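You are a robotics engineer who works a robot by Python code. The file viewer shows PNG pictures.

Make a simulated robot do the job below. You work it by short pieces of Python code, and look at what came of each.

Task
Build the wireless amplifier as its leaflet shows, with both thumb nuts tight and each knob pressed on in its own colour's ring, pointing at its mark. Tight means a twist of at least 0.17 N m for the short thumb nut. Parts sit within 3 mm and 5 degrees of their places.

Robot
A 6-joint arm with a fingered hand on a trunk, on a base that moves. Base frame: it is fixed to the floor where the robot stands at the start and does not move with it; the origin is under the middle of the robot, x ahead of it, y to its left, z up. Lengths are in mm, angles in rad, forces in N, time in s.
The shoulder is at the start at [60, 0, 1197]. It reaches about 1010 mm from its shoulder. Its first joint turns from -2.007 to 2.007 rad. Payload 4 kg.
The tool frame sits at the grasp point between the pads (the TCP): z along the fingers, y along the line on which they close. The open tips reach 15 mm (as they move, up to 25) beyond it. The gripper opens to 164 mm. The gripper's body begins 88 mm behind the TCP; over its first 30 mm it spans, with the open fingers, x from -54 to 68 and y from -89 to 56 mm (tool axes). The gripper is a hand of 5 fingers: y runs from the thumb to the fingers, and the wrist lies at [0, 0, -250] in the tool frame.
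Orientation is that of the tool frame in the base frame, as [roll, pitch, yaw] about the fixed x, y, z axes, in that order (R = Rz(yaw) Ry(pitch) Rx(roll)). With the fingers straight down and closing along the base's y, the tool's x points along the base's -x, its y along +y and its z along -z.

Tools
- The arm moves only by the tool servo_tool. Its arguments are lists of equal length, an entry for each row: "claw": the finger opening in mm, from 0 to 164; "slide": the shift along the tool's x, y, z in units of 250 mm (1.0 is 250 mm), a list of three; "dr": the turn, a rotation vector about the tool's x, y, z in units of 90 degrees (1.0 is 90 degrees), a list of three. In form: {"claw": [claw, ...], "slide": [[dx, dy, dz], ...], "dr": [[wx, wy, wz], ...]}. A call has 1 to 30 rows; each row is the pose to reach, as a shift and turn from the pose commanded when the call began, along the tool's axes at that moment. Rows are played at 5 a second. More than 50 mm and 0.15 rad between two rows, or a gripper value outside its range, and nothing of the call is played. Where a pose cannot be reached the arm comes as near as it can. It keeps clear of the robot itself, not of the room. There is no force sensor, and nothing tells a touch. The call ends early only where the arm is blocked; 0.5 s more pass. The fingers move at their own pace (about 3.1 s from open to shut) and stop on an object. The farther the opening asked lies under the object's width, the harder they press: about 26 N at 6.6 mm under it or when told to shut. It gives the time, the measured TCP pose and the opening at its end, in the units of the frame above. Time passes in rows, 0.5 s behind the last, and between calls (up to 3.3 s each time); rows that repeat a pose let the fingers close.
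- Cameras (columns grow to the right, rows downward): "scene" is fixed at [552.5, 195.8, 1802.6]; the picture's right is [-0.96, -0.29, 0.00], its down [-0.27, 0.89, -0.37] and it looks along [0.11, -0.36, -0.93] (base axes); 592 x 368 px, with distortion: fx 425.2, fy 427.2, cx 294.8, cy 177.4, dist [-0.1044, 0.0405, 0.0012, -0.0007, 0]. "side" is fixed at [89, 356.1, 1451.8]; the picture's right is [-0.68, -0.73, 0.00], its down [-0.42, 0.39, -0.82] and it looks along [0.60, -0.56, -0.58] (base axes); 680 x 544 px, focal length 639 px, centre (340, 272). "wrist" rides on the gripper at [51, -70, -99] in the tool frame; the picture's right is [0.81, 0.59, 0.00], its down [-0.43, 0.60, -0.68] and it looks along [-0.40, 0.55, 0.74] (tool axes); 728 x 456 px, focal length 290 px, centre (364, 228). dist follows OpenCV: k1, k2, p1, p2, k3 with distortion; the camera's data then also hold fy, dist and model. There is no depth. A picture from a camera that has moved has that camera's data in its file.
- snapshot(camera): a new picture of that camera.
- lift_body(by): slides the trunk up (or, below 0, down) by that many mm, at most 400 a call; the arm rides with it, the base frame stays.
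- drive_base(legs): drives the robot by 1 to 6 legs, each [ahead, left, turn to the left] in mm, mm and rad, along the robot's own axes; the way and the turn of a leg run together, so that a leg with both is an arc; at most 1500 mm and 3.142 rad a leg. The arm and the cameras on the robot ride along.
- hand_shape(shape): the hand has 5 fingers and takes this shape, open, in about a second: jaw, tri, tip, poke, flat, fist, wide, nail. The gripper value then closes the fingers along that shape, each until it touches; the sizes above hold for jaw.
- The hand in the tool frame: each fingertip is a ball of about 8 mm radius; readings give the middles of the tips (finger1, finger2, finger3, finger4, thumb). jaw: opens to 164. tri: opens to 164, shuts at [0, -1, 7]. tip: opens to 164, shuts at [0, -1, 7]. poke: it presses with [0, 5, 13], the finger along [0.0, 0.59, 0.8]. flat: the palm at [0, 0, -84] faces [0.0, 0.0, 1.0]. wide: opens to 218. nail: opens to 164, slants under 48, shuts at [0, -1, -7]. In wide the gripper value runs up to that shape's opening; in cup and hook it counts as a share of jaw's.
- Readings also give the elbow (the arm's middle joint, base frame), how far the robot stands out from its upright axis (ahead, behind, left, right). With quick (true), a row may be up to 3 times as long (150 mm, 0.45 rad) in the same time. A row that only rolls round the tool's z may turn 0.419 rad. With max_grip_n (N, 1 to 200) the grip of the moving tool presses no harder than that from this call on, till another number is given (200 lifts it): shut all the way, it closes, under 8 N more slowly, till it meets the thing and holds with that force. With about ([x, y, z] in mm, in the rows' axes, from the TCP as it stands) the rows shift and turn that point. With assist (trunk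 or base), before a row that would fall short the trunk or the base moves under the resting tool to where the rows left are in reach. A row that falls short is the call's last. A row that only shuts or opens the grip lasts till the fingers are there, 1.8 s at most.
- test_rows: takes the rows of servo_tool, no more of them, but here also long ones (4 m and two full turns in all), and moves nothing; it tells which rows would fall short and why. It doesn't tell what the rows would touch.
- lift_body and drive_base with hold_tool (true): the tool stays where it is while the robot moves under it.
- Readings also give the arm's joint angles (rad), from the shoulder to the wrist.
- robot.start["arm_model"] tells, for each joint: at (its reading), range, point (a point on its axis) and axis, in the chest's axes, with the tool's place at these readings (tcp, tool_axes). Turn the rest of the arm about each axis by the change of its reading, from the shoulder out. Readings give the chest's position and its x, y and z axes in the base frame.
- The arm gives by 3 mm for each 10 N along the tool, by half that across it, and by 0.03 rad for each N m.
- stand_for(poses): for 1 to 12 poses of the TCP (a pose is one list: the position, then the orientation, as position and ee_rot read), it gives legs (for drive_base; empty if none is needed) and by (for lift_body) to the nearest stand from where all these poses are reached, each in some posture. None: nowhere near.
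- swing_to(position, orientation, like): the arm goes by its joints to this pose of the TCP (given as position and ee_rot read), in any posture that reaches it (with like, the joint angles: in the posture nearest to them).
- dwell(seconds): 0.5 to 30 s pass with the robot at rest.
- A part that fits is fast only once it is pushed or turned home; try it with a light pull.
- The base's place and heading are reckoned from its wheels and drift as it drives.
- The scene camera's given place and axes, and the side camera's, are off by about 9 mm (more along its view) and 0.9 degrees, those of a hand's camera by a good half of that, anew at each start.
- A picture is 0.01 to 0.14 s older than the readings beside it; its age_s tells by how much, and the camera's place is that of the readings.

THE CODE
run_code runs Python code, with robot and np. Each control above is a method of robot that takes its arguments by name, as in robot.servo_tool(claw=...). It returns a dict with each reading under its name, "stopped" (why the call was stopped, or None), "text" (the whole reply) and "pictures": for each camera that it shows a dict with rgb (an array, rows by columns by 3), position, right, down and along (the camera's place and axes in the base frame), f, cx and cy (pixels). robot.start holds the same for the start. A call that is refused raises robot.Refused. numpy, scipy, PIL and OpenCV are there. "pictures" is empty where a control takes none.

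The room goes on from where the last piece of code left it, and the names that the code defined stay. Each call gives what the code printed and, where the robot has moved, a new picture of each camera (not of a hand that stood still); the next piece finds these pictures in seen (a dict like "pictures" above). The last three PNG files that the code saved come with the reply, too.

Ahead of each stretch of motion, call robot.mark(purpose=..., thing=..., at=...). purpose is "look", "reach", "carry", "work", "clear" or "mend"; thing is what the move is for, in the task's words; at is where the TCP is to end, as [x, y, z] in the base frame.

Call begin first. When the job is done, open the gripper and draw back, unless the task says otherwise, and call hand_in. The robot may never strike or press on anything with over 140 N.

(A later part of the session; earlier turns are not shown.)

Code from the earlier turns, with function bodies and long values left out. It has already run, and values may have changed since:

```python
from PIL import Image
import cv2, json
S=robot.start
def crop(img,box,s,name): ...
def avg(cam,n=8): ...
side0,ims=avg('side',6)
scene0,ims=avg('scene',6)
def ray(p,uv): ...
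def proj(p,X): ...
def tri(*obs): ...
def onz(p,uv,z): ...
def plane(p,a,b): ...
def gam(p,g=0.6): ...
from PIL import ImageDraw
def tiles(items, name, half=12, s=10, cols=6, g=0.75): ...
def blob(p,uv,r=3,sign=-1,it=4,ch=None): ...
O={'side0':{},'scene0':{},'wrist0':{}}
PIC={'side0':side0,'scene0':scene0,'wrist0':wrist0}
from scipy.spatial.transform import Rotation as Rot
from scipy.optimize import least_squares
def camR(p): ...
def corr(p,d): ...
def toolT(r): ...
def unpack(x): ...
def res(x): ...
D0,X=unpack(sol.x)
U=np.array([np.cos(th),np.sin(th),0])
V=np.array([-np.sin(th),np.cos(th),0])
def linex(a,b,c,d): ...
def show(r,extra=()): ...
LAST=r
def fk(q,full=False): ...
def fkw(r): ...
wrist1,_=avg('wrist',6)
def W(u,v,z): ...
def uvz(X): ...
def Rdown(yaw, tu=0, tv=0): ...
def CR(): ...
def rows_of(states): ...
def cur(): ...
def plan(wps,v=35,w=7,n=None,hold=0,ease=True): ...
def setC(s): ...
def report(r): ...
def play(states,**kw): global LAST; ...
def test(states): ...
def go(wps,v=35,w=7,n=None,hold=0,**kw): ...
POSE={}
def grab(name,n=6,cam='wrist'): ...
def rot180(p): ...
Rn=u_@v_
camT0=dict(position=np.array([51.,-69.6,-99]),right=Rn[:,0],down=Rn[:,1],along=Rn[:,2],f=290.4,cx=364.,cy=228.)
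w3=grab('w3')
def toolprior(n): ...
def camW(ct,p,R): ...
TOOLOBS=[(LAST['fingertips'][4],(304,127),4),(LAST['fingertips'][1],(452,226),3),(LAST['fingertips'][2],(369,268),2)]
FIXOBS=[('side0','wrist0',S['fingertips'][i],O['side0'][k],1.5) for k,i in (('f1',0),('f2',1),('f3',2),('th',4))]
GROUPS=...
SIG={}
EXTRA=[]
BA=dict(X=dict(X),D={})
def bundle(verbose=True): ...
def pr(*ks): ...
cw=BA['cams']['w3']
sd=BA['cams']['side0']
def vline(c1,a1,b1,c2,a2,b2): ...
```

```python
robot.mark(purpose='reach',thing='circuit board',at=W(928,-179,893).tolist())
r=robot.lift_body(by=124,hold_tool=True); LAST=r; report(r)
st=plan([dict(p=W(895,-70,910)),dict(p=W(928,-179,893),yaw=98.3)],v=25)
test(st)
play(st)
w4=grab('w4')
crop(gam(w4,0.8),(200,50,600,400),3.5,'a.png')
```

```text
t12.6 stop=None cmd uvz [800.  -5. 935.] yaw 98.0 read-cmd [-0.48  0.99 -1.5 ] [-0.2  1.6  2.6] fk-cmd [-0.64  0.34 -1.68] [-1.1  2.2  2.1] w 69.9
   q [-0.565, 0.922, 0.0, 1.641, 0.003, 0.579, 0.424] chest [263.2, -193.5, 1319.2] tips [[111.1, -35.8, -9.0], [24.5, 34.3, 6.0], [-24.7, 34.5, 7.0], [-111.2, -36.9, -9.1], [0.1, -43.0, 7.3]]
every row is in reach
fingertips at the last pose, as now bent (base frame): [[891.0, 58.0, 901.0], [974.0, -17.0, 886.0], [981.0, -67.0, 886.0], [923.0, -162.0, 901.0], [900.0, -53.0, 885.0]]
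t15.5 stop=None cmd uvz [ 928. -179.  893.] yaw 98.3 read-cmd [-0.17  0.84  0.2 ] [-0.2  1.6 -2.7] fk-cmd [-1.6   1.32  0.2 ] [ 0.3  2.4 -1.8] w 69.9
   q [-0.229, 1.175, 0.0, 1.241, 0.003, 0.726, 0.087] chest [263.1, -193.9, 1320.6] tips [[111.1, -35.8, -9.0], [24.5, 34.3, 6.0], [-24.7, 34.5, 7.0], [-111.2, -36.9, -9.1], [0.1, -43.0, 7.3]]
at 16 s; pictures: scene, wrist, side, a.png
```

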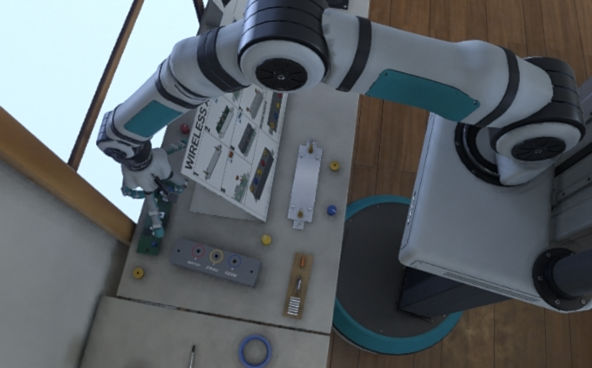

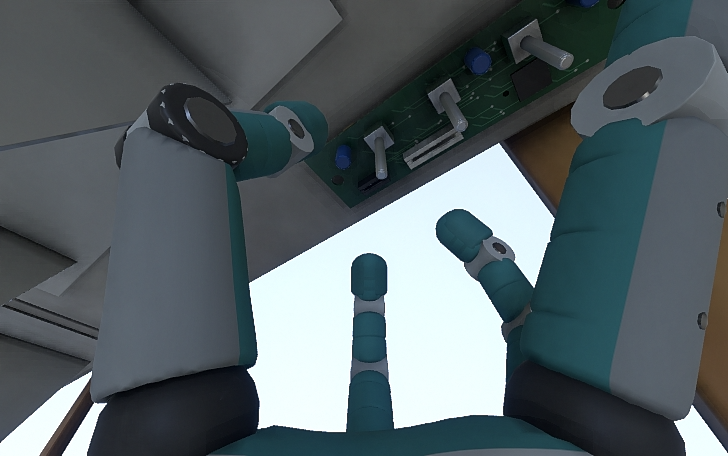

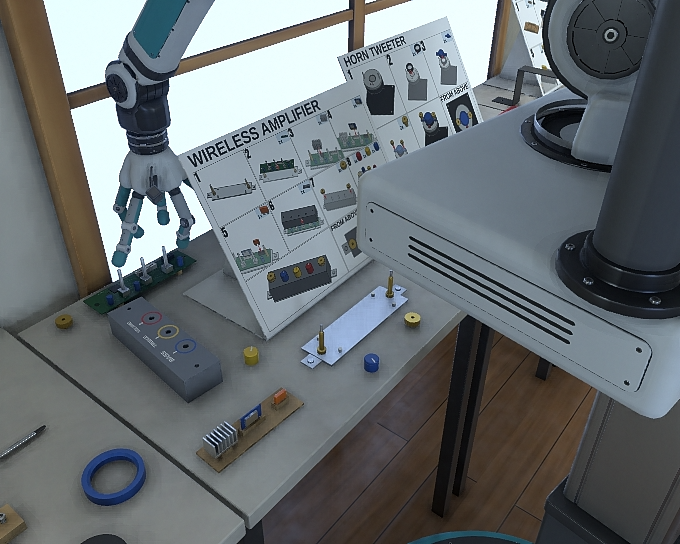

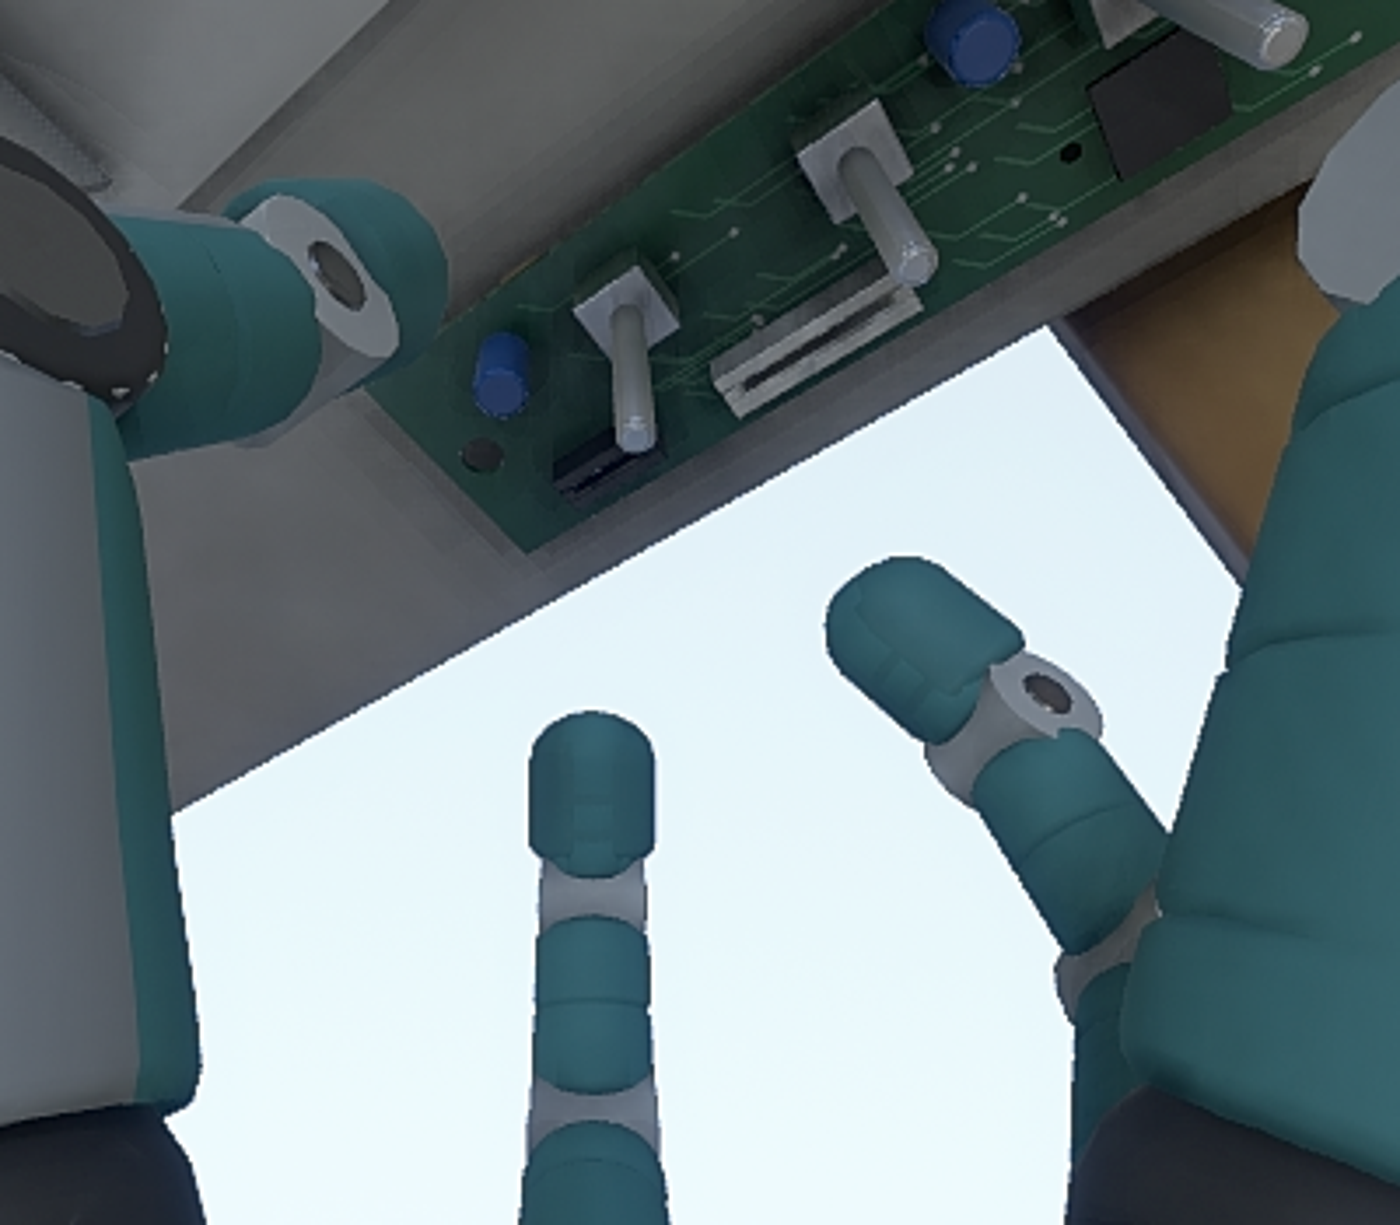

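```python
def grid(p,box,s,name,g=0.6,step=10,marks=None):
    im=gam(p,g); x0,y0,x1,y1=box
    M=np.array([[1/s,0,x0+0.5/s-0.5],[0,1/s,y0+0.5/s-0.5]])
    t=cv2.warpAffine(im,M,(int((x1-x0)*s),int((y1-y0)*s)),flags=cv2.INTER_CUBIC|cv2.WARP_INVERSE_MAP)
    t=Image.fromarray(t); d=ImageDraw.Draw(t)
    for x in range(-(-x0//step)*step,x1,step):
        d.line([(x-x0)*s,0,(x-x0)*s,8],fill=(255,255,0)); d.text(((x-x0)*s+2,8),str(x),fill=(255,255,0))
    for y in range(-(-y0//step)*step,y1,step):
        d.line([0,(y-y0)*s,8,(y-y0)*s],fill=(255,255,0)); d.text((10,(y-y0)*s-5),str(y),fill=(255,255,0))
    for m in (marks or []):
        m=(np.atleast_2d(m)-[x0,y0])*s
        if len(m)==1: x,y=m[0]; d.line([x-4,y,x+4,y],fill=(255,0,255)); d.line([x,y-4,x,y+4],fill=(255,0,255))
        else: d.line([tuple(a) for a in m],fill=(255,0,255))
    t.save(name)
grid(w4,(320,100,480,220),9,'a.png',0.5)
grid(w4,(470,0,630,120),9,'b.png',0.5)
def camof(n): return camW(BA['ct'],*toolprior(n))
c4=camof('w4')
for k in ('pcbRF','pcb_h1','shaft1','shaft2','shaft3','footL','pcbLF'): print(k,proj(c4,BA['X'][k]))
print('post right/wall',vline(c4,(499,142.5),(555,218),cw,(393.3,275),(406,426)))
print('post right/front',vline(c4,(504,141),(556,212),cw,(393.3,275),(406,426)))
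```

```text
pcbRF [349.01 208.4 ]
pcb_h1 [613.82  -0.73]
shaft1 [562.    60.32]
shaft2 [457.93 125.3 ]
shaft3 [378.28 174.24]
footL [339.06  17.67]
pcbLF [640.14  35.33]
post right/wall [array([1003., -108.,  790.]), array([1003., -109.,  960.])]
post right/front [array([ 999., -106.,  793.]), array([1002., -108.,  961.])]
at 16 s; pictures: a.png, b.png
```

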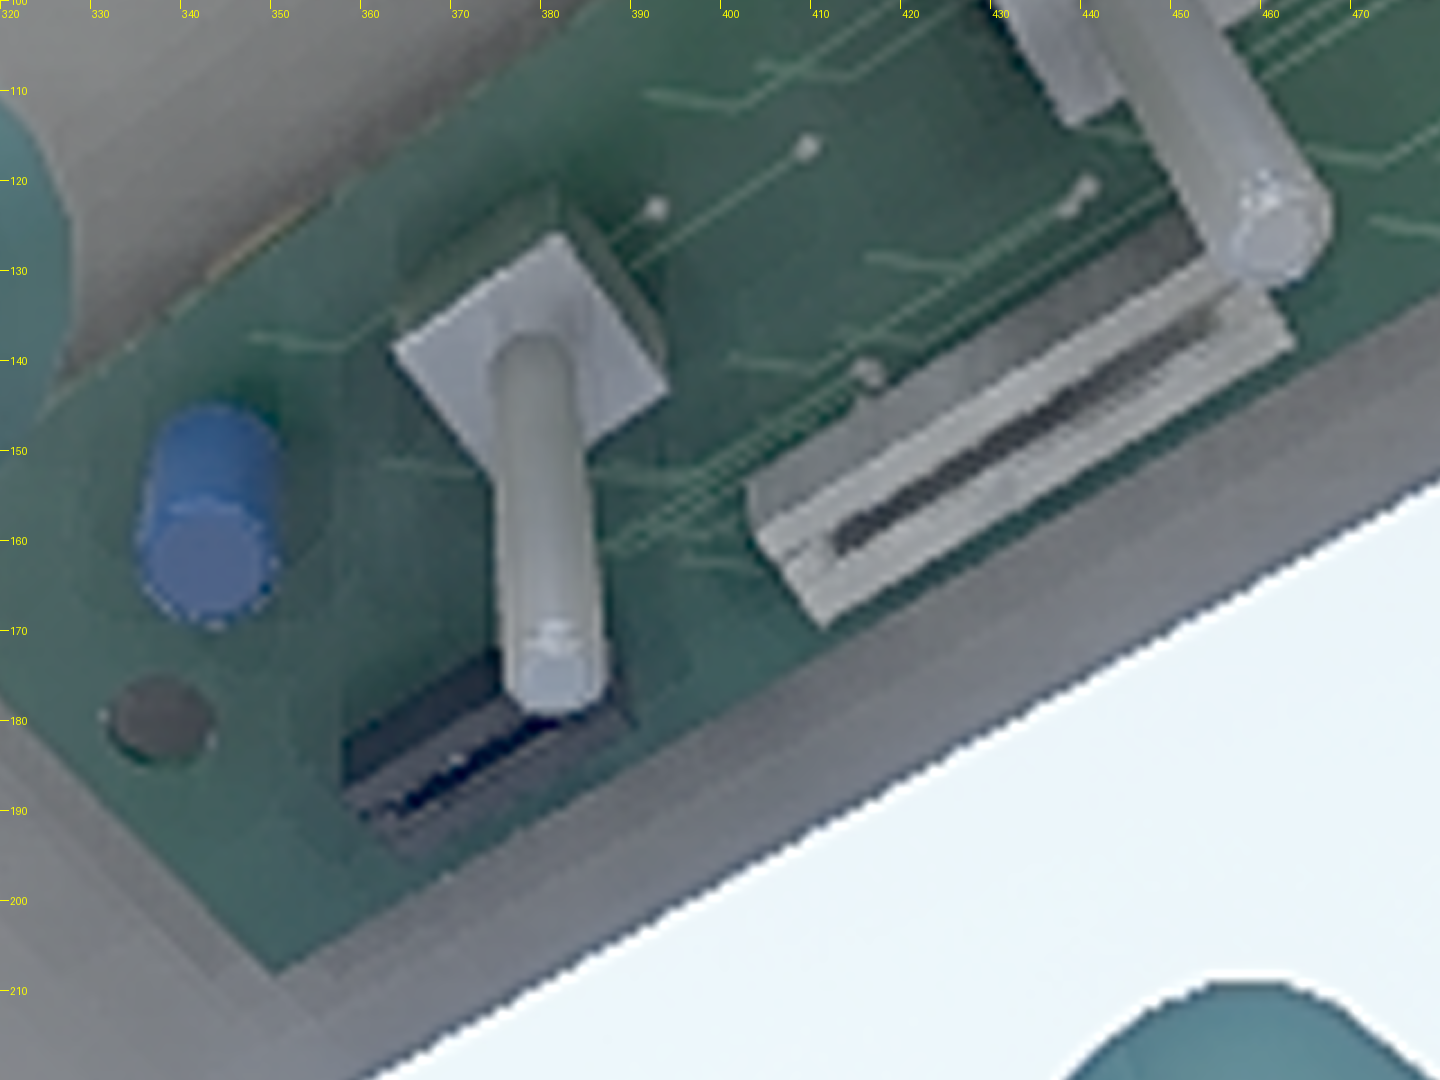

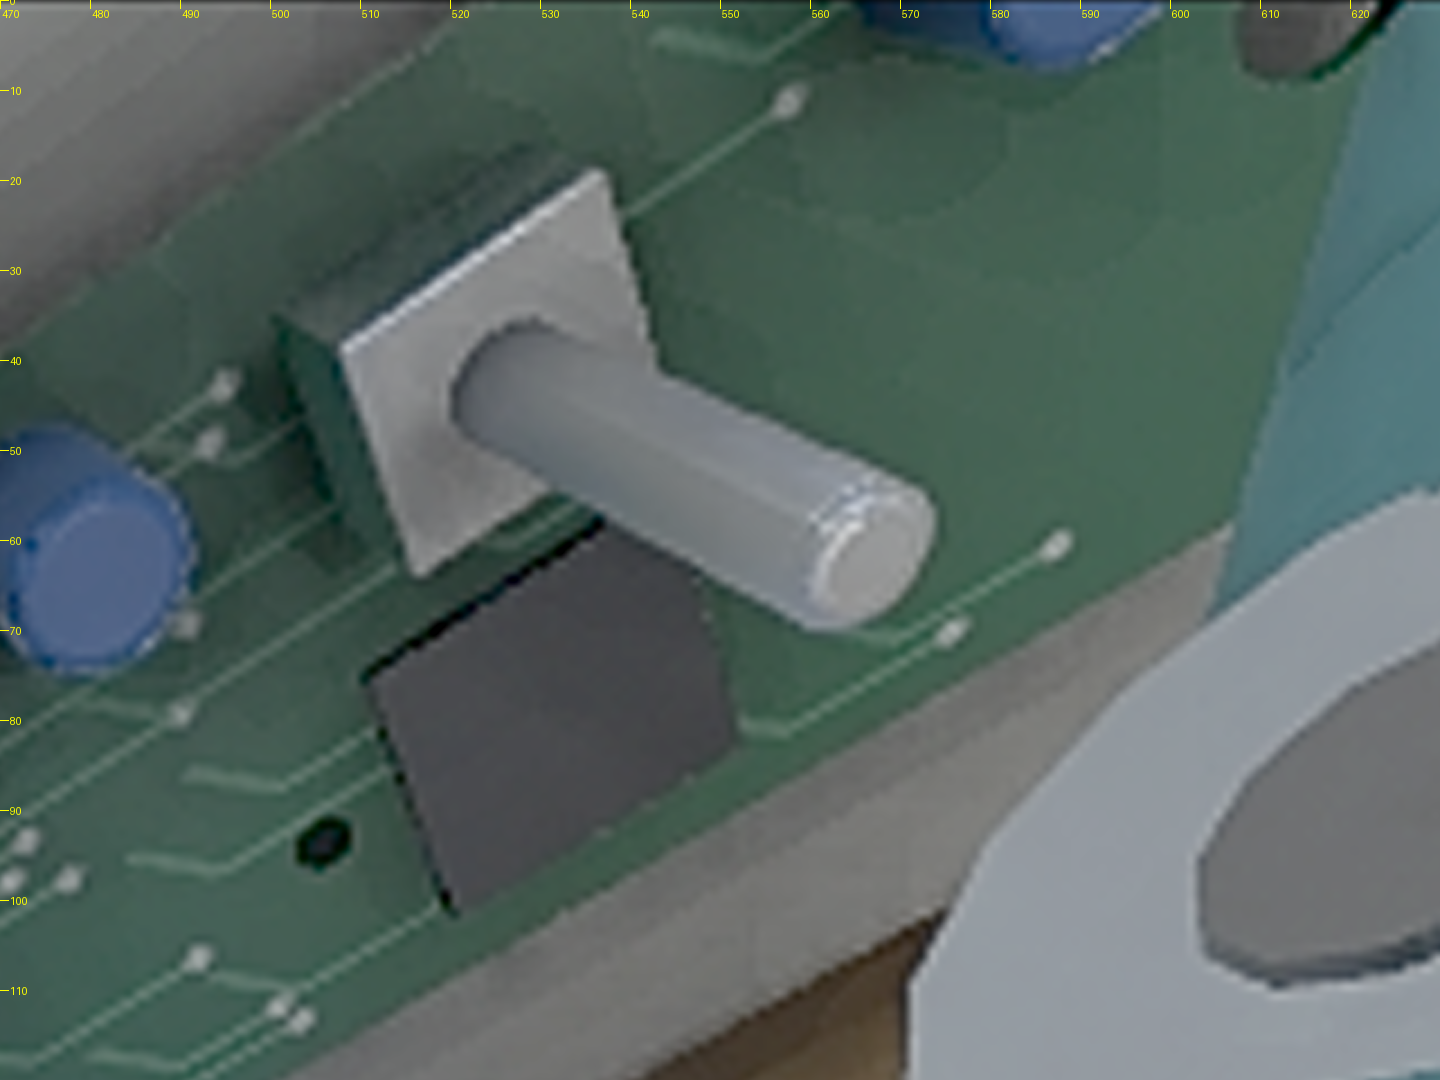

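```python
O['w4']=dict(pcbRF=(350.5,208.3),pcb_h2=(337.9,180.0),shaft1=(566.8,62.2),shaft2=(461.7,126.7),shaft3=(381.5,176),footL=(342.2,17.7),
 pot3a=(363.4,138.8),pot3b=(382,125.3),pot3c=(394.4,143.1),wsRN=(403.8,159.6),wsRF=(411.6,169.8),wsLF=(464.1,138),chipRN=(510.3,75.7),chipRF=(520.8,101.6),chipLF=(552.5,82.3),pinR=(506,93.5),pot1b=(537,18.5),pot1a=(507.8,39),pot1d=(516,64.3),cap3=(343,162.3))
O['w3'].update(pot3a=(308.3,285.6),pot3b=(316.8,280.7),pot3c=(324.3,286.8),wsRN=(332,291.2),wsRF=(336.3,295.3),chipLF=(398.8,263.4),cap3=(298.8,294.6),pot1b=(378.3,250.9),pinL=(398.6,256.5),cap1=(397.7,247.3))
O['side0'].update(cap3=(180,257.8),cap1=(109.7,297))
GROUPS[6]=['pcbLN','pcbLF','pcbRN','pcbRF','pcb_h1']
GROUPS+=[['pot3a','pot3b','pot3c','pot1b'],['wsRN','wsRF'],['cap1','cap3']]
tiles([(k,PIC[n],O[n][k]) for n,ks in (('w4',['footL']),('w3','pot3a pot3b pot3c wsRN wsRF chipLF cap3 pot1b pinL cap1'.split()),('side0',['cap1','cap3'])) for k in ks],'a.png',half=10,s=10,cols=7,g=0.55)
bundle(); pr(*[k for k in BA['X'] if k[:3] in('pcb','sha','pot','wsR','chi','cap','pos')],'tabBL')
c4=BA['cams']['w4']; zp=BA['X']['pcbRF'][2]
for k in ('pcb_h2','pinR'): print(k,uvz(onz(c4,O['w4'][k],zp)))
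print('pinL',uvz(onz(BA['cams']['w3'],O['w3']['pinL'],zp)))
for uv in [(323.3,146.3),(357.5,120),(470,38.3),(520,3.5),(480,133),(505,120),(606.5,58)]: print('edge',uvz(onz(c4,uv,zp)))
```

```text
cost 60.5 n 372 183 outliers [('side0', 'pcbLN', array([ 0.8, -0. ])), ('scene0', 'hol1', array([-0.4,  1.1])), ('wrist0', 'tabBL', array([ 3.9, -1.5])), ('wrist1', 'plNL', array([-2.2,  0.2]))]
he [-2.66  1.81  4.32  0.67 -1.91 -1.32] +- [0.76 0.84 1.2  1.6  1.95 2.26] cam in tool [ 46.35 -67.72 -97.05]
wrist0 true-cmd [ 0.01 -0.9  -0.33] [-0.2  1.6  2.9] dev [-0.4 -1.  -0.2  0.2  1.2  3. ]
wrist1 true-cmd [ 0.25  0.55 -0.3 ] [-1.3  1.  -0.1] dev [ 0.2 -0.1  0.  -1.1 -0.4 -0.7]
w2 true-cmd [-0.31  1.19 -0.05] [0.2 2.  2. ] dev [ 0.   0.5  0.1  0.1 -0.2  0.3]
w3 true-cmd [-0.19  0.58 -0.66] [-1.7  3.3  2. ] dev [ 0.3  0.3  0.6 -0.3 -0.2 -0.7]
w4 true-cmd [-0.98  0.16 -0.59] [-0.   2.2 -1.9] dev [-0.5 -0.7 -0.4 -0.4 -0.2  0.8]
cap1 [926.06 -57.28 825.55]
cap3 [ 927.25 -198.94  825.57]
chipLF [961.86 -76.29 812.94]
pcbLF [966.99 -32.11 810.97]
pcbLN [914.79 -32.64 810.97]
pcbRF [ 968.67 -225.26  810.97]
pcbRN [ 916.34 -225.73  810.92]
pcb_h1 [942.03 -41.44 810.95]
postF [ 600.82 -370.    854.39]
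postN [ 598.57 -193.55  854.51]
pot1b [922.62 -78.63 821.99]
pot3a [ 923.43 -180.11  822.06]
pot3b [ 922.98 -166.18  821.99]
pot3c [ 936.82 -166.25  822.04]
shaft1 [929.8  -85.14 860.32]
shaft2 [ 930.24 -129.38  860.34]
shaft3 [ 930.73 -173.63  860.27]
wsRF [ 960.79 -167.46  819.97]
wsRN [ 951.28 -167.63  819.87]
tabBL [988.23  71.45 799.53]
pcb_h2 [ 942.4  -216.75  810.97]
pinR [953.65 -99.07 810.97]
pinL [953.43 -71.35 810.97]
edge [ 916.32 -207.89  810.97]
edge [ 915.44 -178.92  810.97]
edge [ 915.19 -105.56  810.97]
edge [915.69 -80.24 810.97]
edge [ 968.11 -120.24  810.97]
edge [ 969.02 -104.56  810.97]
edge [967.07 -49.14 810.97]
at 16 s; pictures: a.png
```

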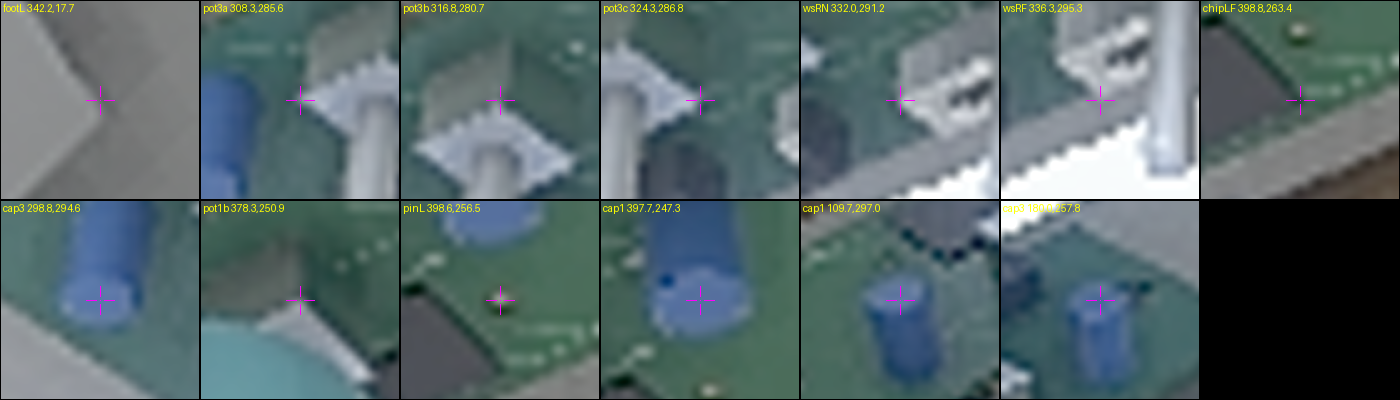

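```python
robot.mark(purpose='reach',thing='circuit board',at=W(946.5,-179,818.7).tolist())
go([dict(p=W(945.5,-179,855),yaw=98.6),dict(p=W(946.5,-179,818.7))],v=12)
w5=grab('w5'); s5=grab('side5',3,'side')
grid(w5,(260,60,600,330),4,'a.png',0.6,20)
grid(s5,(80,190,220,320),8,'b.png',0.6)
```

```text
t18.3 stop=None cmd uvz [ 946.5 -179.   818.7] yaw 98.6 read-cmd [-1.13  2.01  0.3 ] [-1.5  3.4 -0.9] fk-cmd [-1.17  1.6   1.62] [-0.4  2.3 -0.3] w 69.9
   q [-0.227, 1.4, 0.0, 0.997, 0.002, 0.745, 0.079] chest [263.2, -193.8, 1320.6] tips [[111.1, -35.8, -9.0], [24.5, 34.3, 6.0], [-24.7, 34.5, 7.0], [-111.2, -36.9, -9.1], [0.1, -43.0, 7.3]]
at 18 s; pictures: scene, wrist, side, a.png, b.png
```

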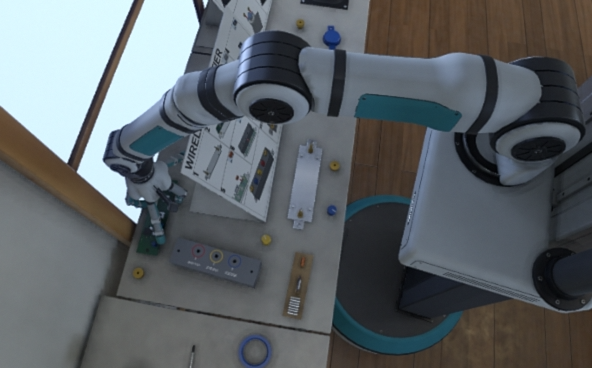

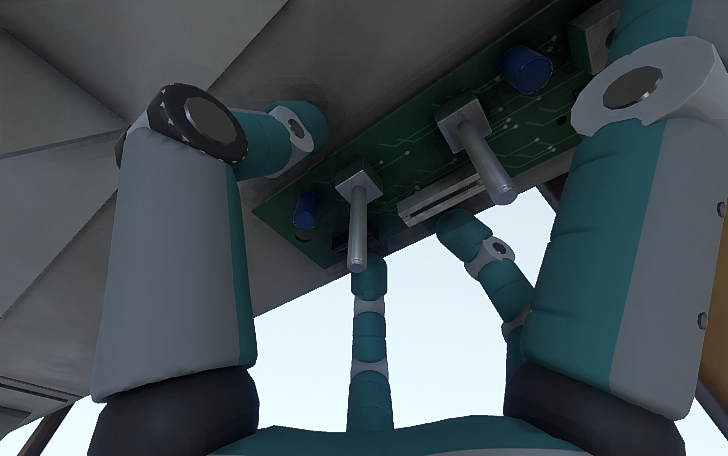

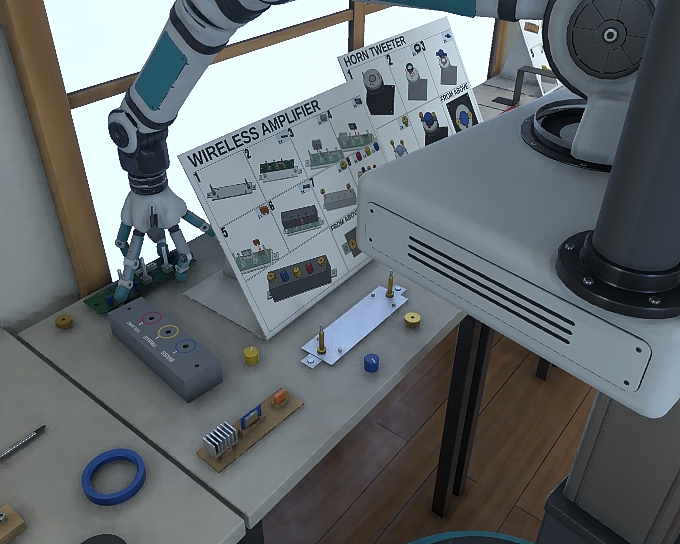

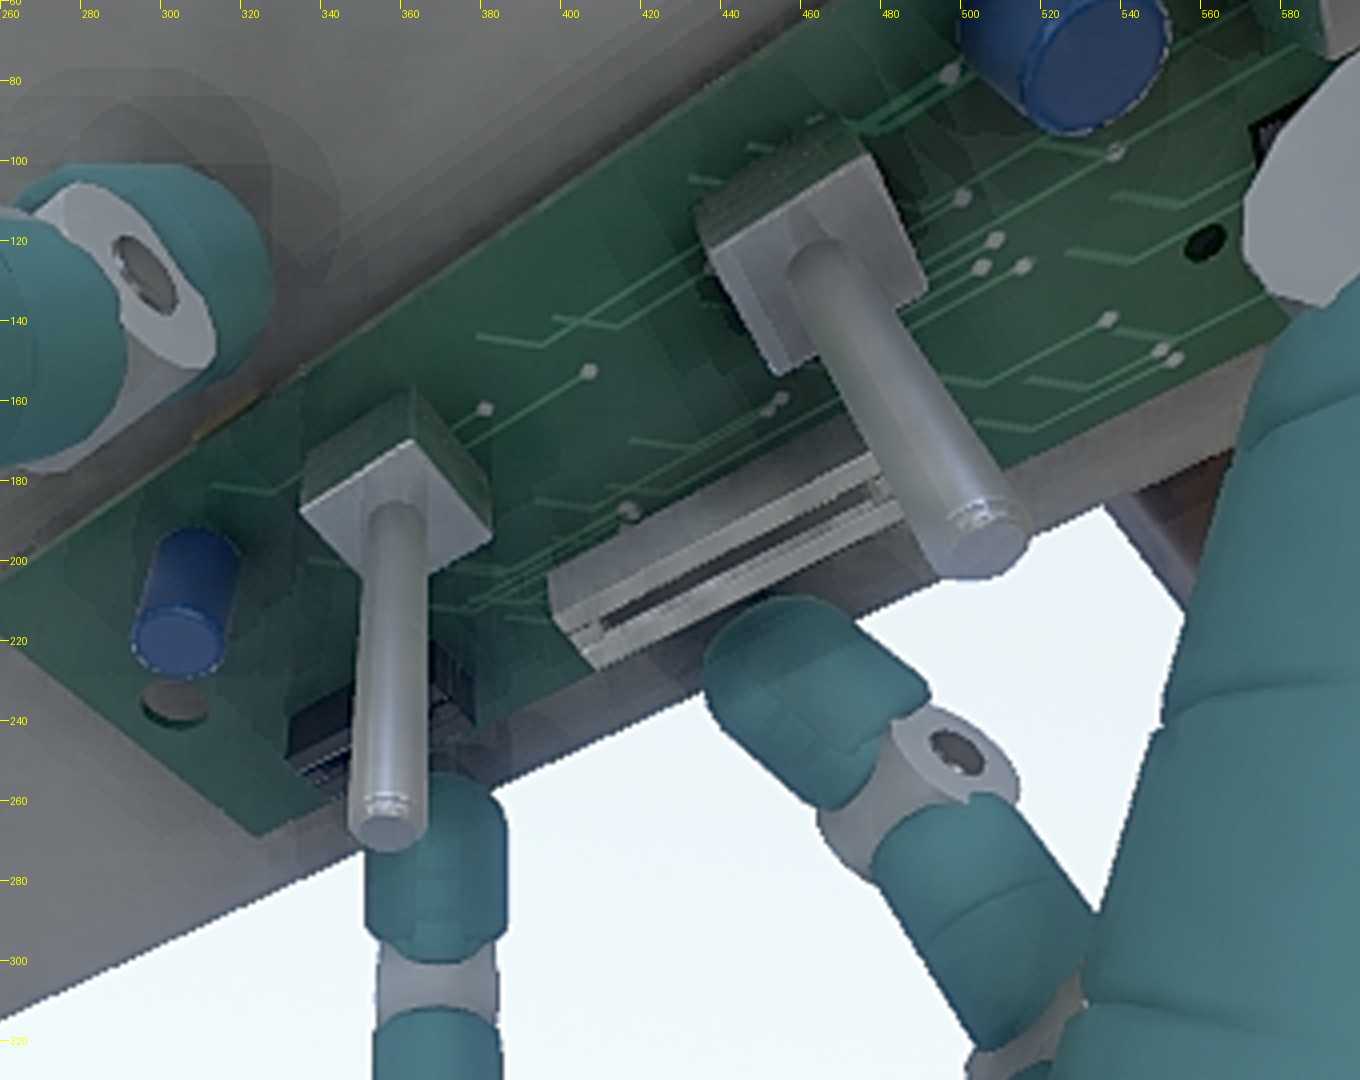

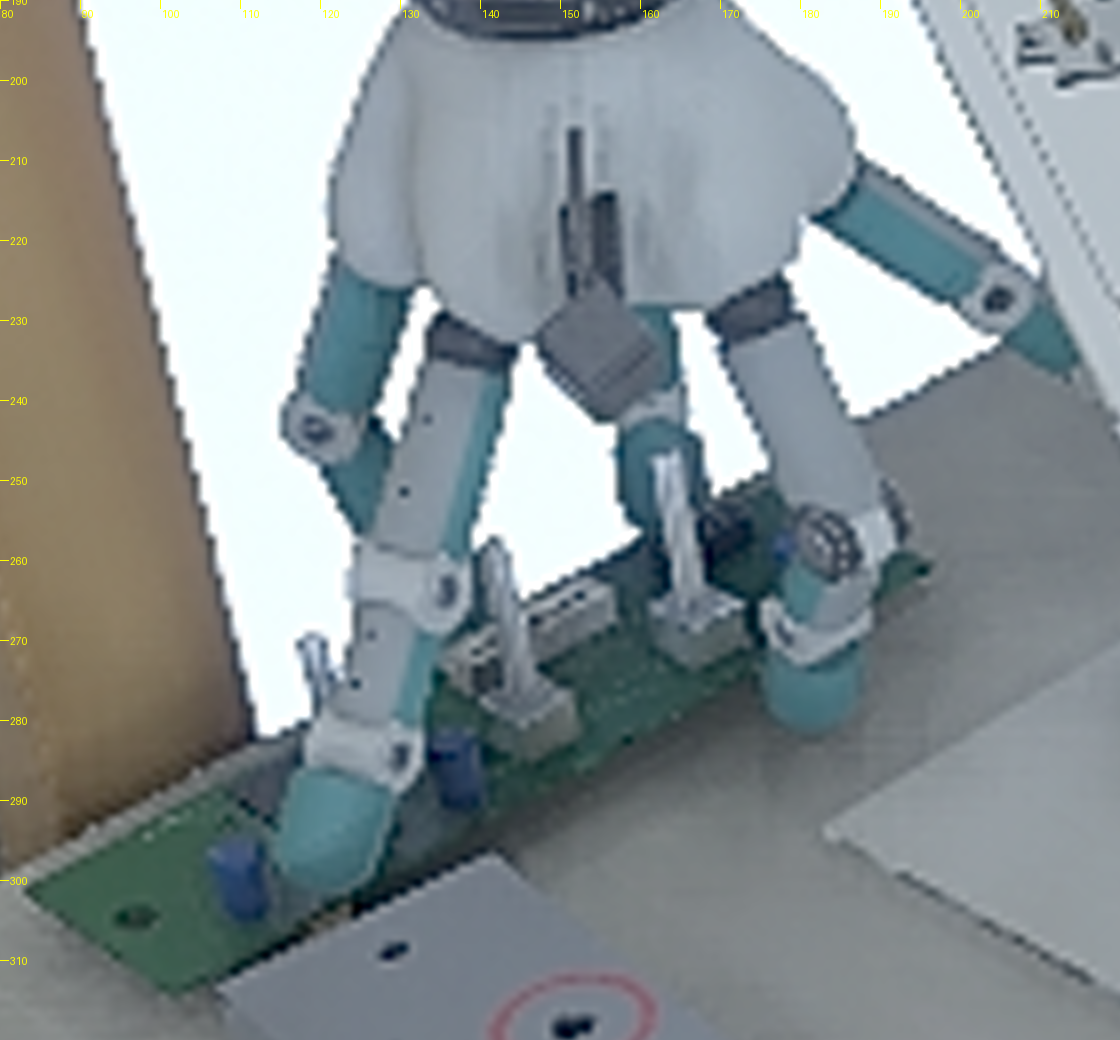

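```python
pads={'p1':((393,123),(381.2,162.3)),'p2':((409.7,116.2),(407.2,152.8)),'p3':((494.8,42.7),(497.3,78.3)),'p4':((490,79.4),(500.5,109.5)),'p5':((492,106.3),(537,139.8)),'p6':((477.6,97.7),(515.8,126.5)),'p7':((472.8,93.3),(508.8,119.8)),'p8':((503.4,113.2),(553.7,149.7))}
O['w5']={}
for k,(a,b) in pads.items():
    O['w4'][k]=blob(w4,a,2.0,1); O['w5'][k]=blob(w5,b,2.6,1)
O['w5'].update(pinR=blob(w5,(561.2,120.7),6,-1),pot3a=(335,187.3),pot3b=(363,169.7),pot3c=(383.2,194.2),wsRF=(409.5,227.5),wsRN=(398,214),pcbRF=(324.5,269.2),cap3=(304.5,220),pcb_h2=(303.6,235.6),shaft3=(356.7,267.5),shaft2=(504.5,197),pcbRN=(251.3,211.5))
O['w4']['pinR']=blob(w4,(506,93.5),4,-1)
GROUPS[6]=['pcbLN','pcbLF','pcbRN','pcbRF','pcb_h1','pcb_h2','pinR']+list(pads)
O['side5']={'pcb_h1':O['side0']['pcb_h1']}
tp=LAST['fingertips']
FIXOBS+=[('side5','w5',tp[4],(181.3,275.5),1.0),('side5','w5',tp[0],(121.3,295),1.0)]
tiles([(k,w5,v) for k,v in O['w5'].items()],'a.png',half=10,s=10,cols=7,g=0.5)
bundle(); pr(*[k for k in BA['X'] if k[:3] in('pcb','sha','pin','wsR','pos')],'tabBL')
p,R=BA['T']['w5']
for t in tp: print(uvz(p+R@np.array(t)), proj(BA['cams']['side5'],p+R@np.array(t)), proj(BA['ct'],t))
```

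```text
cost 1268.3 n 454 219 outliers [('scene0', 'hol1', array([-0.4,  1.1])), ('wrist0', 'tabBL', array([ 3.9, -1.5])), ('wrist1', 'plNL', array([-2.3,  0.2])), ('w4', 'p3', array([-46.7,  17.8])), ('w4', 'p4', array([-14.1,   9.2])), ('w5', 'p4', array([ 6.5, -0.4]))]
he [-2.75  1.89  3.87  0.66 -1.74 -1.28] +- [0.66 0.74 1.16 1.54 1.84 2.22] cam in tool [ 46.41 -67.98 -97.43]
wrist0 true-cmd [ 0.01 -0.82 -0.38] [-0.2  1.7  2.9] dev [-0.4 -0.9 -0.2  0.2  1.2  3. ]
wrist1 true-cmd [ 0.36  0.53 -0.38] [-1.4  1.  -0.1] dev [ 0.4 -0.1 -0.1 -1.1 -0.5 -0.8]
w2 true-cmd [-0.15  1.14 -0.12] [0.2 2.  2. ] dev [ 0.2  0.5  0.   0.1 -0.2  0.3]
w3 true-cmd [ 0.01  0.67 -0.72] [-1.7  3.3  2. ] dev [ 0.5  0.4  0.5 -0.3 -0.2 -0.7]
w4 true-cmd [-0.8   0.33 -0.63] [ 0.1  2.6 -1.1] dev [-0.4 -0.5 -0.4 -0.3  0.1  1.6]
w5 true-cmd [-1.44  1.07  0.97] [-1.1  2.5 -1. ] dev [-0.7 -0.4  0.7  0.  -0.5 -0.7]
pcbLF [966.45 -31.77 812.01]
pcbLN [914.25 -32.23 812.06]
pcbRF [ 968.06 -224.76  812.07]
pcbRN [ 916.34 -225.74  811.56]
pcb_h1 [941.65 -41.03 811.78]
pcb_h2 [ 942.43 -216.9   811.09]
pinR [951.32 -99.48 815.28]
postF [ 600.84 -370.03  854.47]
postN [ 598.6  -193.53  854.58]
shaft1 [929.55 -84.95 860.88]
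shaft2 [ 930.03 -128.99  860.93]
shaft3 [ 930.63 -173.34  860.89]
wsRF [ 960.91 -167.16  820.  ]
wsRN [ 951.25 -167.35  819.9 ]
tabBL [988.33  71.61 799.62]
[908.24 -67.16 828.69] [121.22 296.78] [ 728.71 -122.53]
[ 979.11 -153.11  813.56] [140.45 264.71] [451.94 228.85]
[ 979.77 -202.3   812.6 ] [163.12 253.01] [369.34 266.01]
[ 909.24 -289.46  828.96] [225.4  238.72] [145.57 281.73]
[ 902.04 -178.24  812.49] [180.56 275.17] [304.  132.3]
at 18 s; pictures: a.png
```

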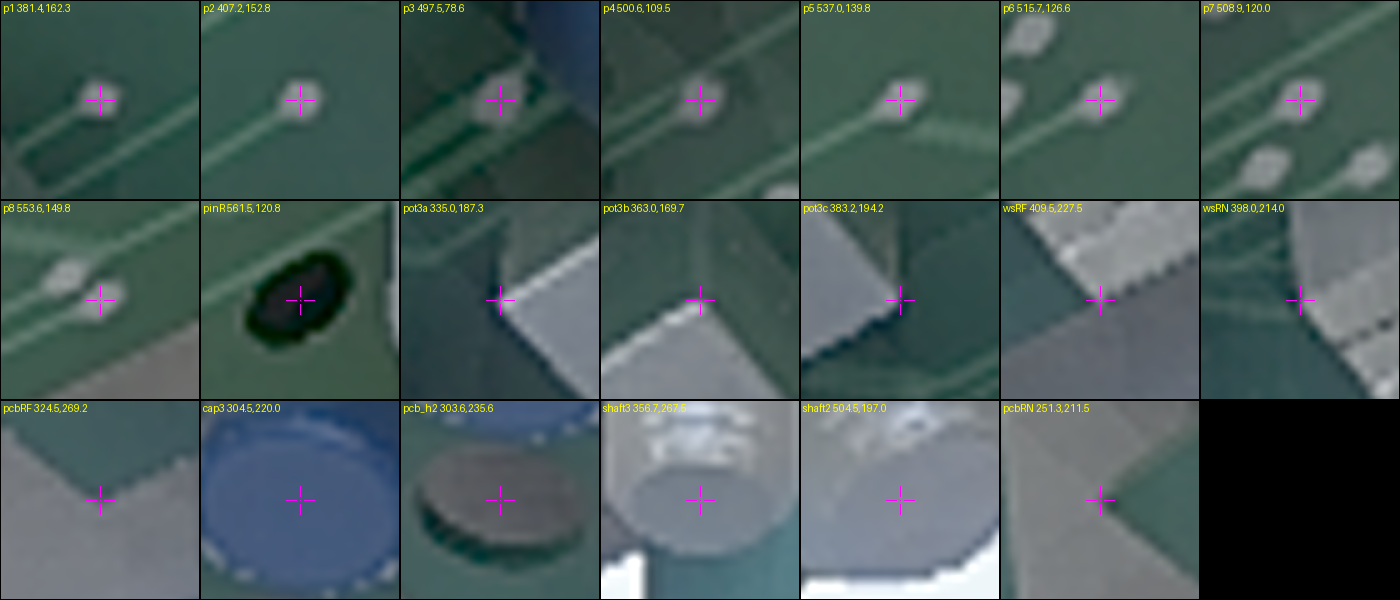

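```python
for k in ('p3','p4'): O['w4'].pop(k); O['w5'].pop(k)
O['w5'].update(pcb_h2=(303.7,236.0),shaft3=(356.6,268.4),cap3=(304.5,220.6),wsRN=(398.3,214.1))
BA['X'].pop('pinR')
bundle(); pr(*[k for k in BA['X'] if k[:3] in('pcb','sha','pin','wsR','pos')],'tabBL')
p,R=BA['T']['w5']
for t in tp: print(uvz(p+R@np.array(t)), proj(BA['cams']['side5'],p+R@np.array(t)), proj(BA['ct'],t))
```

```text
cost 69.7 n 444 213 outliers [('side0', 'pcbLN', array([ 0.8, -0. ])), ('scene0', 'hol1', array([-0.4,  1.1])), ('wrist0', 'tabBL', array([ 3.9, -1.5])), ('wrist1', 'plNL', array([-2.2,  0.2]))]
he [-2.74  1.54  4.36  0.61 -1.45 -1.66] +- [0.65 0.72 1.15 1.48 1.8  2.17] cam in tool [ 46.38 -67.9  -96.83]
wrist0 true-cmd [-0.08 -0.94 -0.31] [-0.2  1.4  3. ] dev [-0.5 -1.  -0.2  0.2  1.   3.1]
wrist1 true-cmd [ 0.38  0.55 -0.28] [-1.3  0.9 -0.2] dev [ 0.4 -0.   0.  -1.1 -0.6 -0.8]
w2 true-cmd [-0.3   1.23 -0.02] [0.2 2.  2. ] dev [ 0.   0.6  0.1  0.1 -0.2  0.3]
w3 true-cmd [-0.16  0.86 -0.68] [-1.6  3.4  2.1] dev [ 0.3  0.6  0.5 -0.2 -0.2 -0.5]
w4 true-cmd [-0.78  0.39 -0.57] [ 0.7  2.2 -2. ] dev [-0.4 -0.4 -0.3  0.3 -0.3  0.7]
w5 true-cmd [-1.01  0.89  0.21] [-1.6  3.1 -0.3] dev [-0.2 -0.5 -0.1 -0.4  0.1  0.1]
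pcbLF [966.72 -31.55 810.96]
pcbLN [914.53 -32.1  810.96]
pcbRF [ 968.47 -224.83  810.95]
pcbRN [ 916.65 -225.44  810.88]
pcb_h1 [941.8  -40.82 810.94]
pcb_h2 [ 942.43 -216.36  810.97]
pinR [953.77 -98.73 810.95]
postF [ 600.82 -370.01  854.12]
postN [ 598.47 -193.45  854.23]
shaft1 [929.94 -84.74 859.99]
shaft2 [ 930.26 -129.16  859.9 ]
shaft3 [ 930.98 -173.42  860.02]
wsRF [ 961.22 -167.22  818.97]
wsRN [ 951.63 -167.36  818.89]
tabBL [988.13  71.98 799.28]
[908.59 -67.37 827.91] [121.37 296.65] [ 731.74 -123.58]
[ 979.52 -153.27  812.77] [140.56 264.63] [452.11 229.59]
[ 980.22 -202.46  811.82] [163.2  252.94] [369.22 266.74]
[ 909.76 -289.67  828.26] [225.42 238.64] [144.63 282.53]
[ 902.47 -178.45  811.75] [180.64 275.07] [303.63 132.74]
at 18 s; pictures: none, as the robot has not moved
```

```python
robot.mark(purpose='reach',thing='circuit board',at=W(946.5,-179,817.7).tolist())
s=cur(); s[2]-=1.0; s2=s.copy(); s2[6]=40
play([s,s2,s2],max_grip_n=14)
w6=grab('w6')
grid(w6,(230,40,600,330),3.6,'a.png',0.6,20)
```

```text
t20.0 stop=None cmd uvz [ 946.5 -179.   817.7] yaw 98.6 read-cmd [-0.58  0.92 -1.4 ] [-1.5  3.4 -0.9] fk-cmd [-0.55  1.66  1.15] [-0.1  1.3 -0.3] w 45.4
   q [-0.227, 1.405, 0.0, 0.991, 0.002, 0.745, 0.079] chest [263.2, -193.8, 1320.6] tips [[101.8, -33.1, -2.6], [13.9, 20.3, 2.7], [-14.1, 18.5, 2.3], [-100.7, -33.5, -0.8], [-0.1, -18.7, 0.4]]
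at 20 s; pictures: scene, wrist, side, a.png
```

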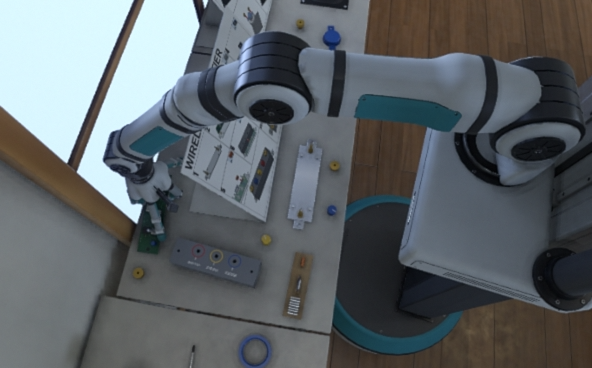

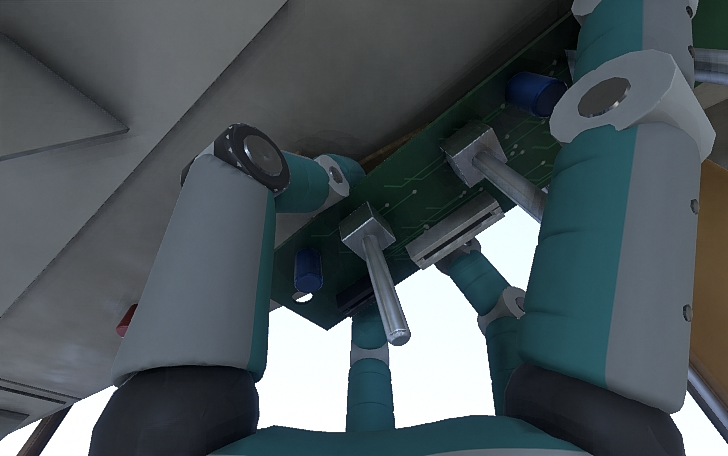

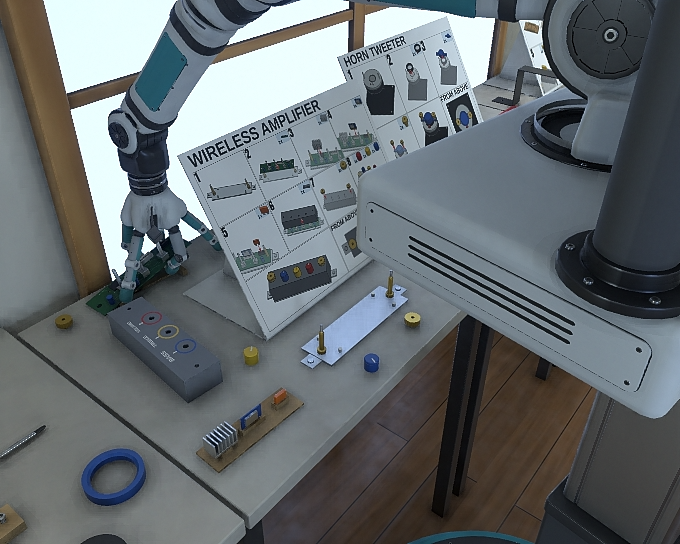

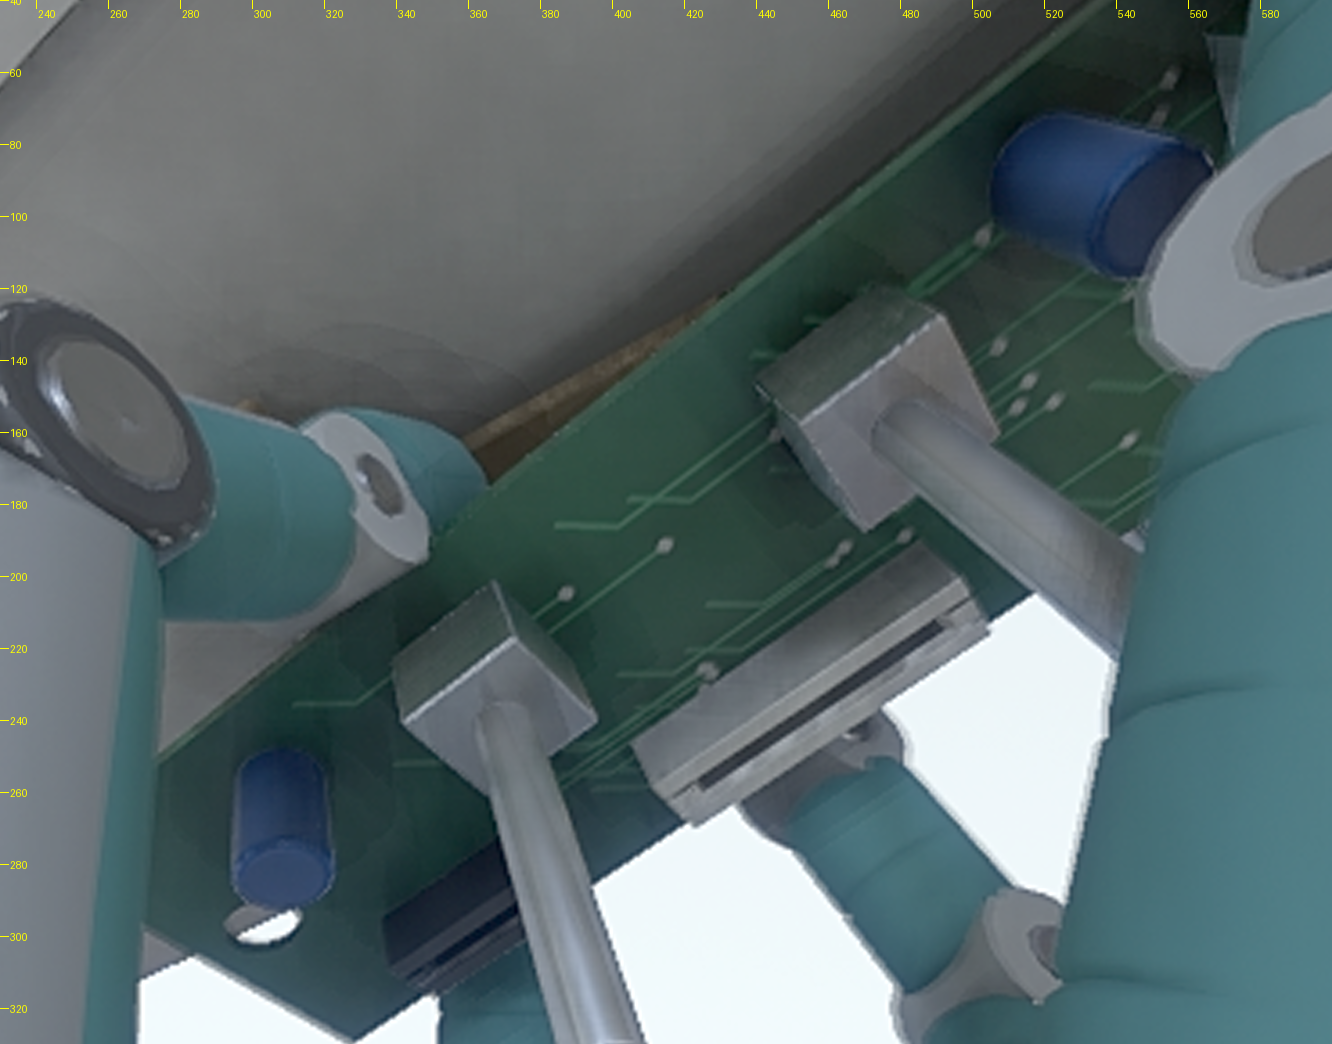

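```python
PCB={k:v.copy() for k,v in BA['X'].items() if k[:3] in('pcb','sha','pin','wsR','pot','cap','chi') or (k[0]=='p' and k[1:].isdigit())}
org=(PCB['pcb_h1']+PCB['pcb_h2'])/2; ey=PCB['pcb_h1']-PCB['pcb_h2']; ey[2]=0; ey/=np.linalg.norm(ey); Rp=np.array([np.cross(ey,[0,0,1]),ey,[0,0,1]]).T
PCB={k:Rp.T@(v-org) for k,v in PCB.items()}; PCB0=(org,Rp)
for k,v in PCB.items(): print(k,v,end='; ')
def pnp(model,obs,T0,prior=None):
    # obs: list of (cam,{name:uv})
    def T(x): return T0[0]+x[:3],Rot.from_rotvec(x[3:]).as_matrix()@T0[1]
    def f(x):
        p,R=T(x); r=[(np.atleast_2d(proj(c,[p+R@model[k] for k in o]))-np.array(list(o.values()))).ravel() for c,o in obs]
        if prior: r.append(prior(p,R))
        return np.concatenate(r)
    s=least_squares(f,np.zeros(6),loss='soft_l1'); print('pnp res',s.fun.round(1)); return T(s.x)
UV=np.array([U,V,[0,0,1]]).T
def eul(R): return Rot.from_matrix(UV.T@R).as_euler('xyz',degrees=True)
o6=dict(p1=blob(w6,(387.3,204.8),2.6,1),p2=blob(w6,(414.8,191.5),2.6,1),p5=blob(w6,(543.8,162),2.6,1),p6=blob(w6,(523,151.3),2.6,1),pot3a=(341.4,240.3),pot3b=(372.8,216.7),pot3c=(395.8,239.4),wsRF=(423,269.7),pcbRF=(328,329.3),cap3=(308.5,282),shaft3=(399.5,340))
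c6=camW(BA['ct'],BA['T']['w5'][0]+[0,0,-1],BA['T']['w5'][1])
T6=pnp(PCB,[(c6,o6)],PCB0); print(uvz(T6[0]),eul(T6[1]))
for k in ('pcbLN','pcbLF','pcbRN','pcbRF','shaft1','shaft2','shaft3'): print(k,uvz(T6[0]+T6[1]@PCB[k]))
p,R=BA['T']['w5']; p=p+[0,0,-1]
for t in LAST['fingertips']: Y=p+R@np.array(t); print('tip',uvz(Y),'in pcb',T6[1].T@(Y-T6[0]))
for uv in [(295,152),(300,150),(360,160),(432,121),(365,171)]: print(uv,uvz(onz(c6,uv,800)),uvz(onz(c6,uv,809)))
s6=grab('side6',3,'side'); sc6=grab('scene6',3,'scene')
grid(s6,(70,200,220,330),8,'a.png',0.6)
grid(sc6,(110,140,210,280),8,'b.png',0.6)
grid(w6,(0,0,728,456),2,'c.png',0.5,40)
```

```text
cap1 [-15.6   71.69  14.11]; cap3 [-14.96 -70.03  14.13]; chipLF [20.1  52.67  1.64]; p1 [-12.15 -33.06   0.01]; p2 [ -9.74 -22.43   0.  ]; p5 [14.26 20.64  0.01]; p6 [ 4.3  15.58  0.01]; p7 [ 0.31 14.28  0.01]; p8 [22.41 24.88  0.  ]; pcbLF [24.96 96.94  0.  ]; pcbLN [-27.23  96.58   0.01]; pcbRF [ 26.01 -96.34  -0.  ]; pcbRN [-25.81 -96.76  -0.07]; pcb_h1 [-0.   87.77 -0.01]; pcb_h2 [  0.   -87.77   0.01]; pinR [11.77 29.81 -0.  ]; pot1b [-19.19  50.46  10.64]; pot3a [-18.77 -50.96  10.67]; pot3b [-18.94 -37.3   10.65]; pot3c [ -5.19 -37.31  10.69]; shaft1 [-12.02  43.89  49.04]; shaft2 [-11.85  -0.53  48.95]; shaft3 [-11.29 -44.79  49.07]; wsRF [ 18.97 -38.71   8.02]; wsRN [  9.38 -38.81   7.93]; pnp res [ 0.  -0.3 -0.2 -0.3 -0.3 -0.  -0.1  0.   0.3 -0.1  0.4 -0.5  0.1  0.2  0.4  0.5 -0.3 -0.3  0.2  0.7 -0.4  0.2]
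[ 946.47 -130.92  823.68] [-12.04   1.38   1.55]
pcbLN [916.21 -37.24 804.21]
pcbLF [968.36 -35.48 802.87]
pcbRN [ 923.72 -226.21  844.41]
pcbRF [ 975.5  -224.39  843.14]
shaft1 [933.96 -78.08 862.77]
shaft2 [ 935.52 -121.52  871.94]
shaft3 [ 937.48 -164.75  881.27]
tip [911.36 -76.65 820.51] in pcb [-33.54  54.82   7.62]
tip [ 965.64 -164.    815.13] in pcb [ 18.47 -31.16 -14.94]
tip [ 964.13 -192.02  815.57] in pcb [ 16.19 -58.59 -20.4 ]
tip [ 913.02 -279.14  818.94] in pcb [ -37.32 -142.85  -36.24]
tip [ 926.79 -178.4   817.57] in pcb [-20.8  -44.52 -16.26]
(295, 152) [ 909.28 -192.32  800.  ] [ 906.78 -187.62  809.  ]
(300, 150) [ 909.84 -189.88  800.  ] [ 907.3  -185.37  809.  ]
(360, 160) [ 928.68 -171.59  800.  ] [ 924.66 -168.51  809.  ]
(432, 121) [ 931.21 -137.78  800.  ] [ 927.   -137.35  809.  ]
(365, 171) [ 934.51 -173.01  800.  ] [ 930.04 -169.82  809.  ]
at 20 s; pictures: a.png, b.png, c.png
```

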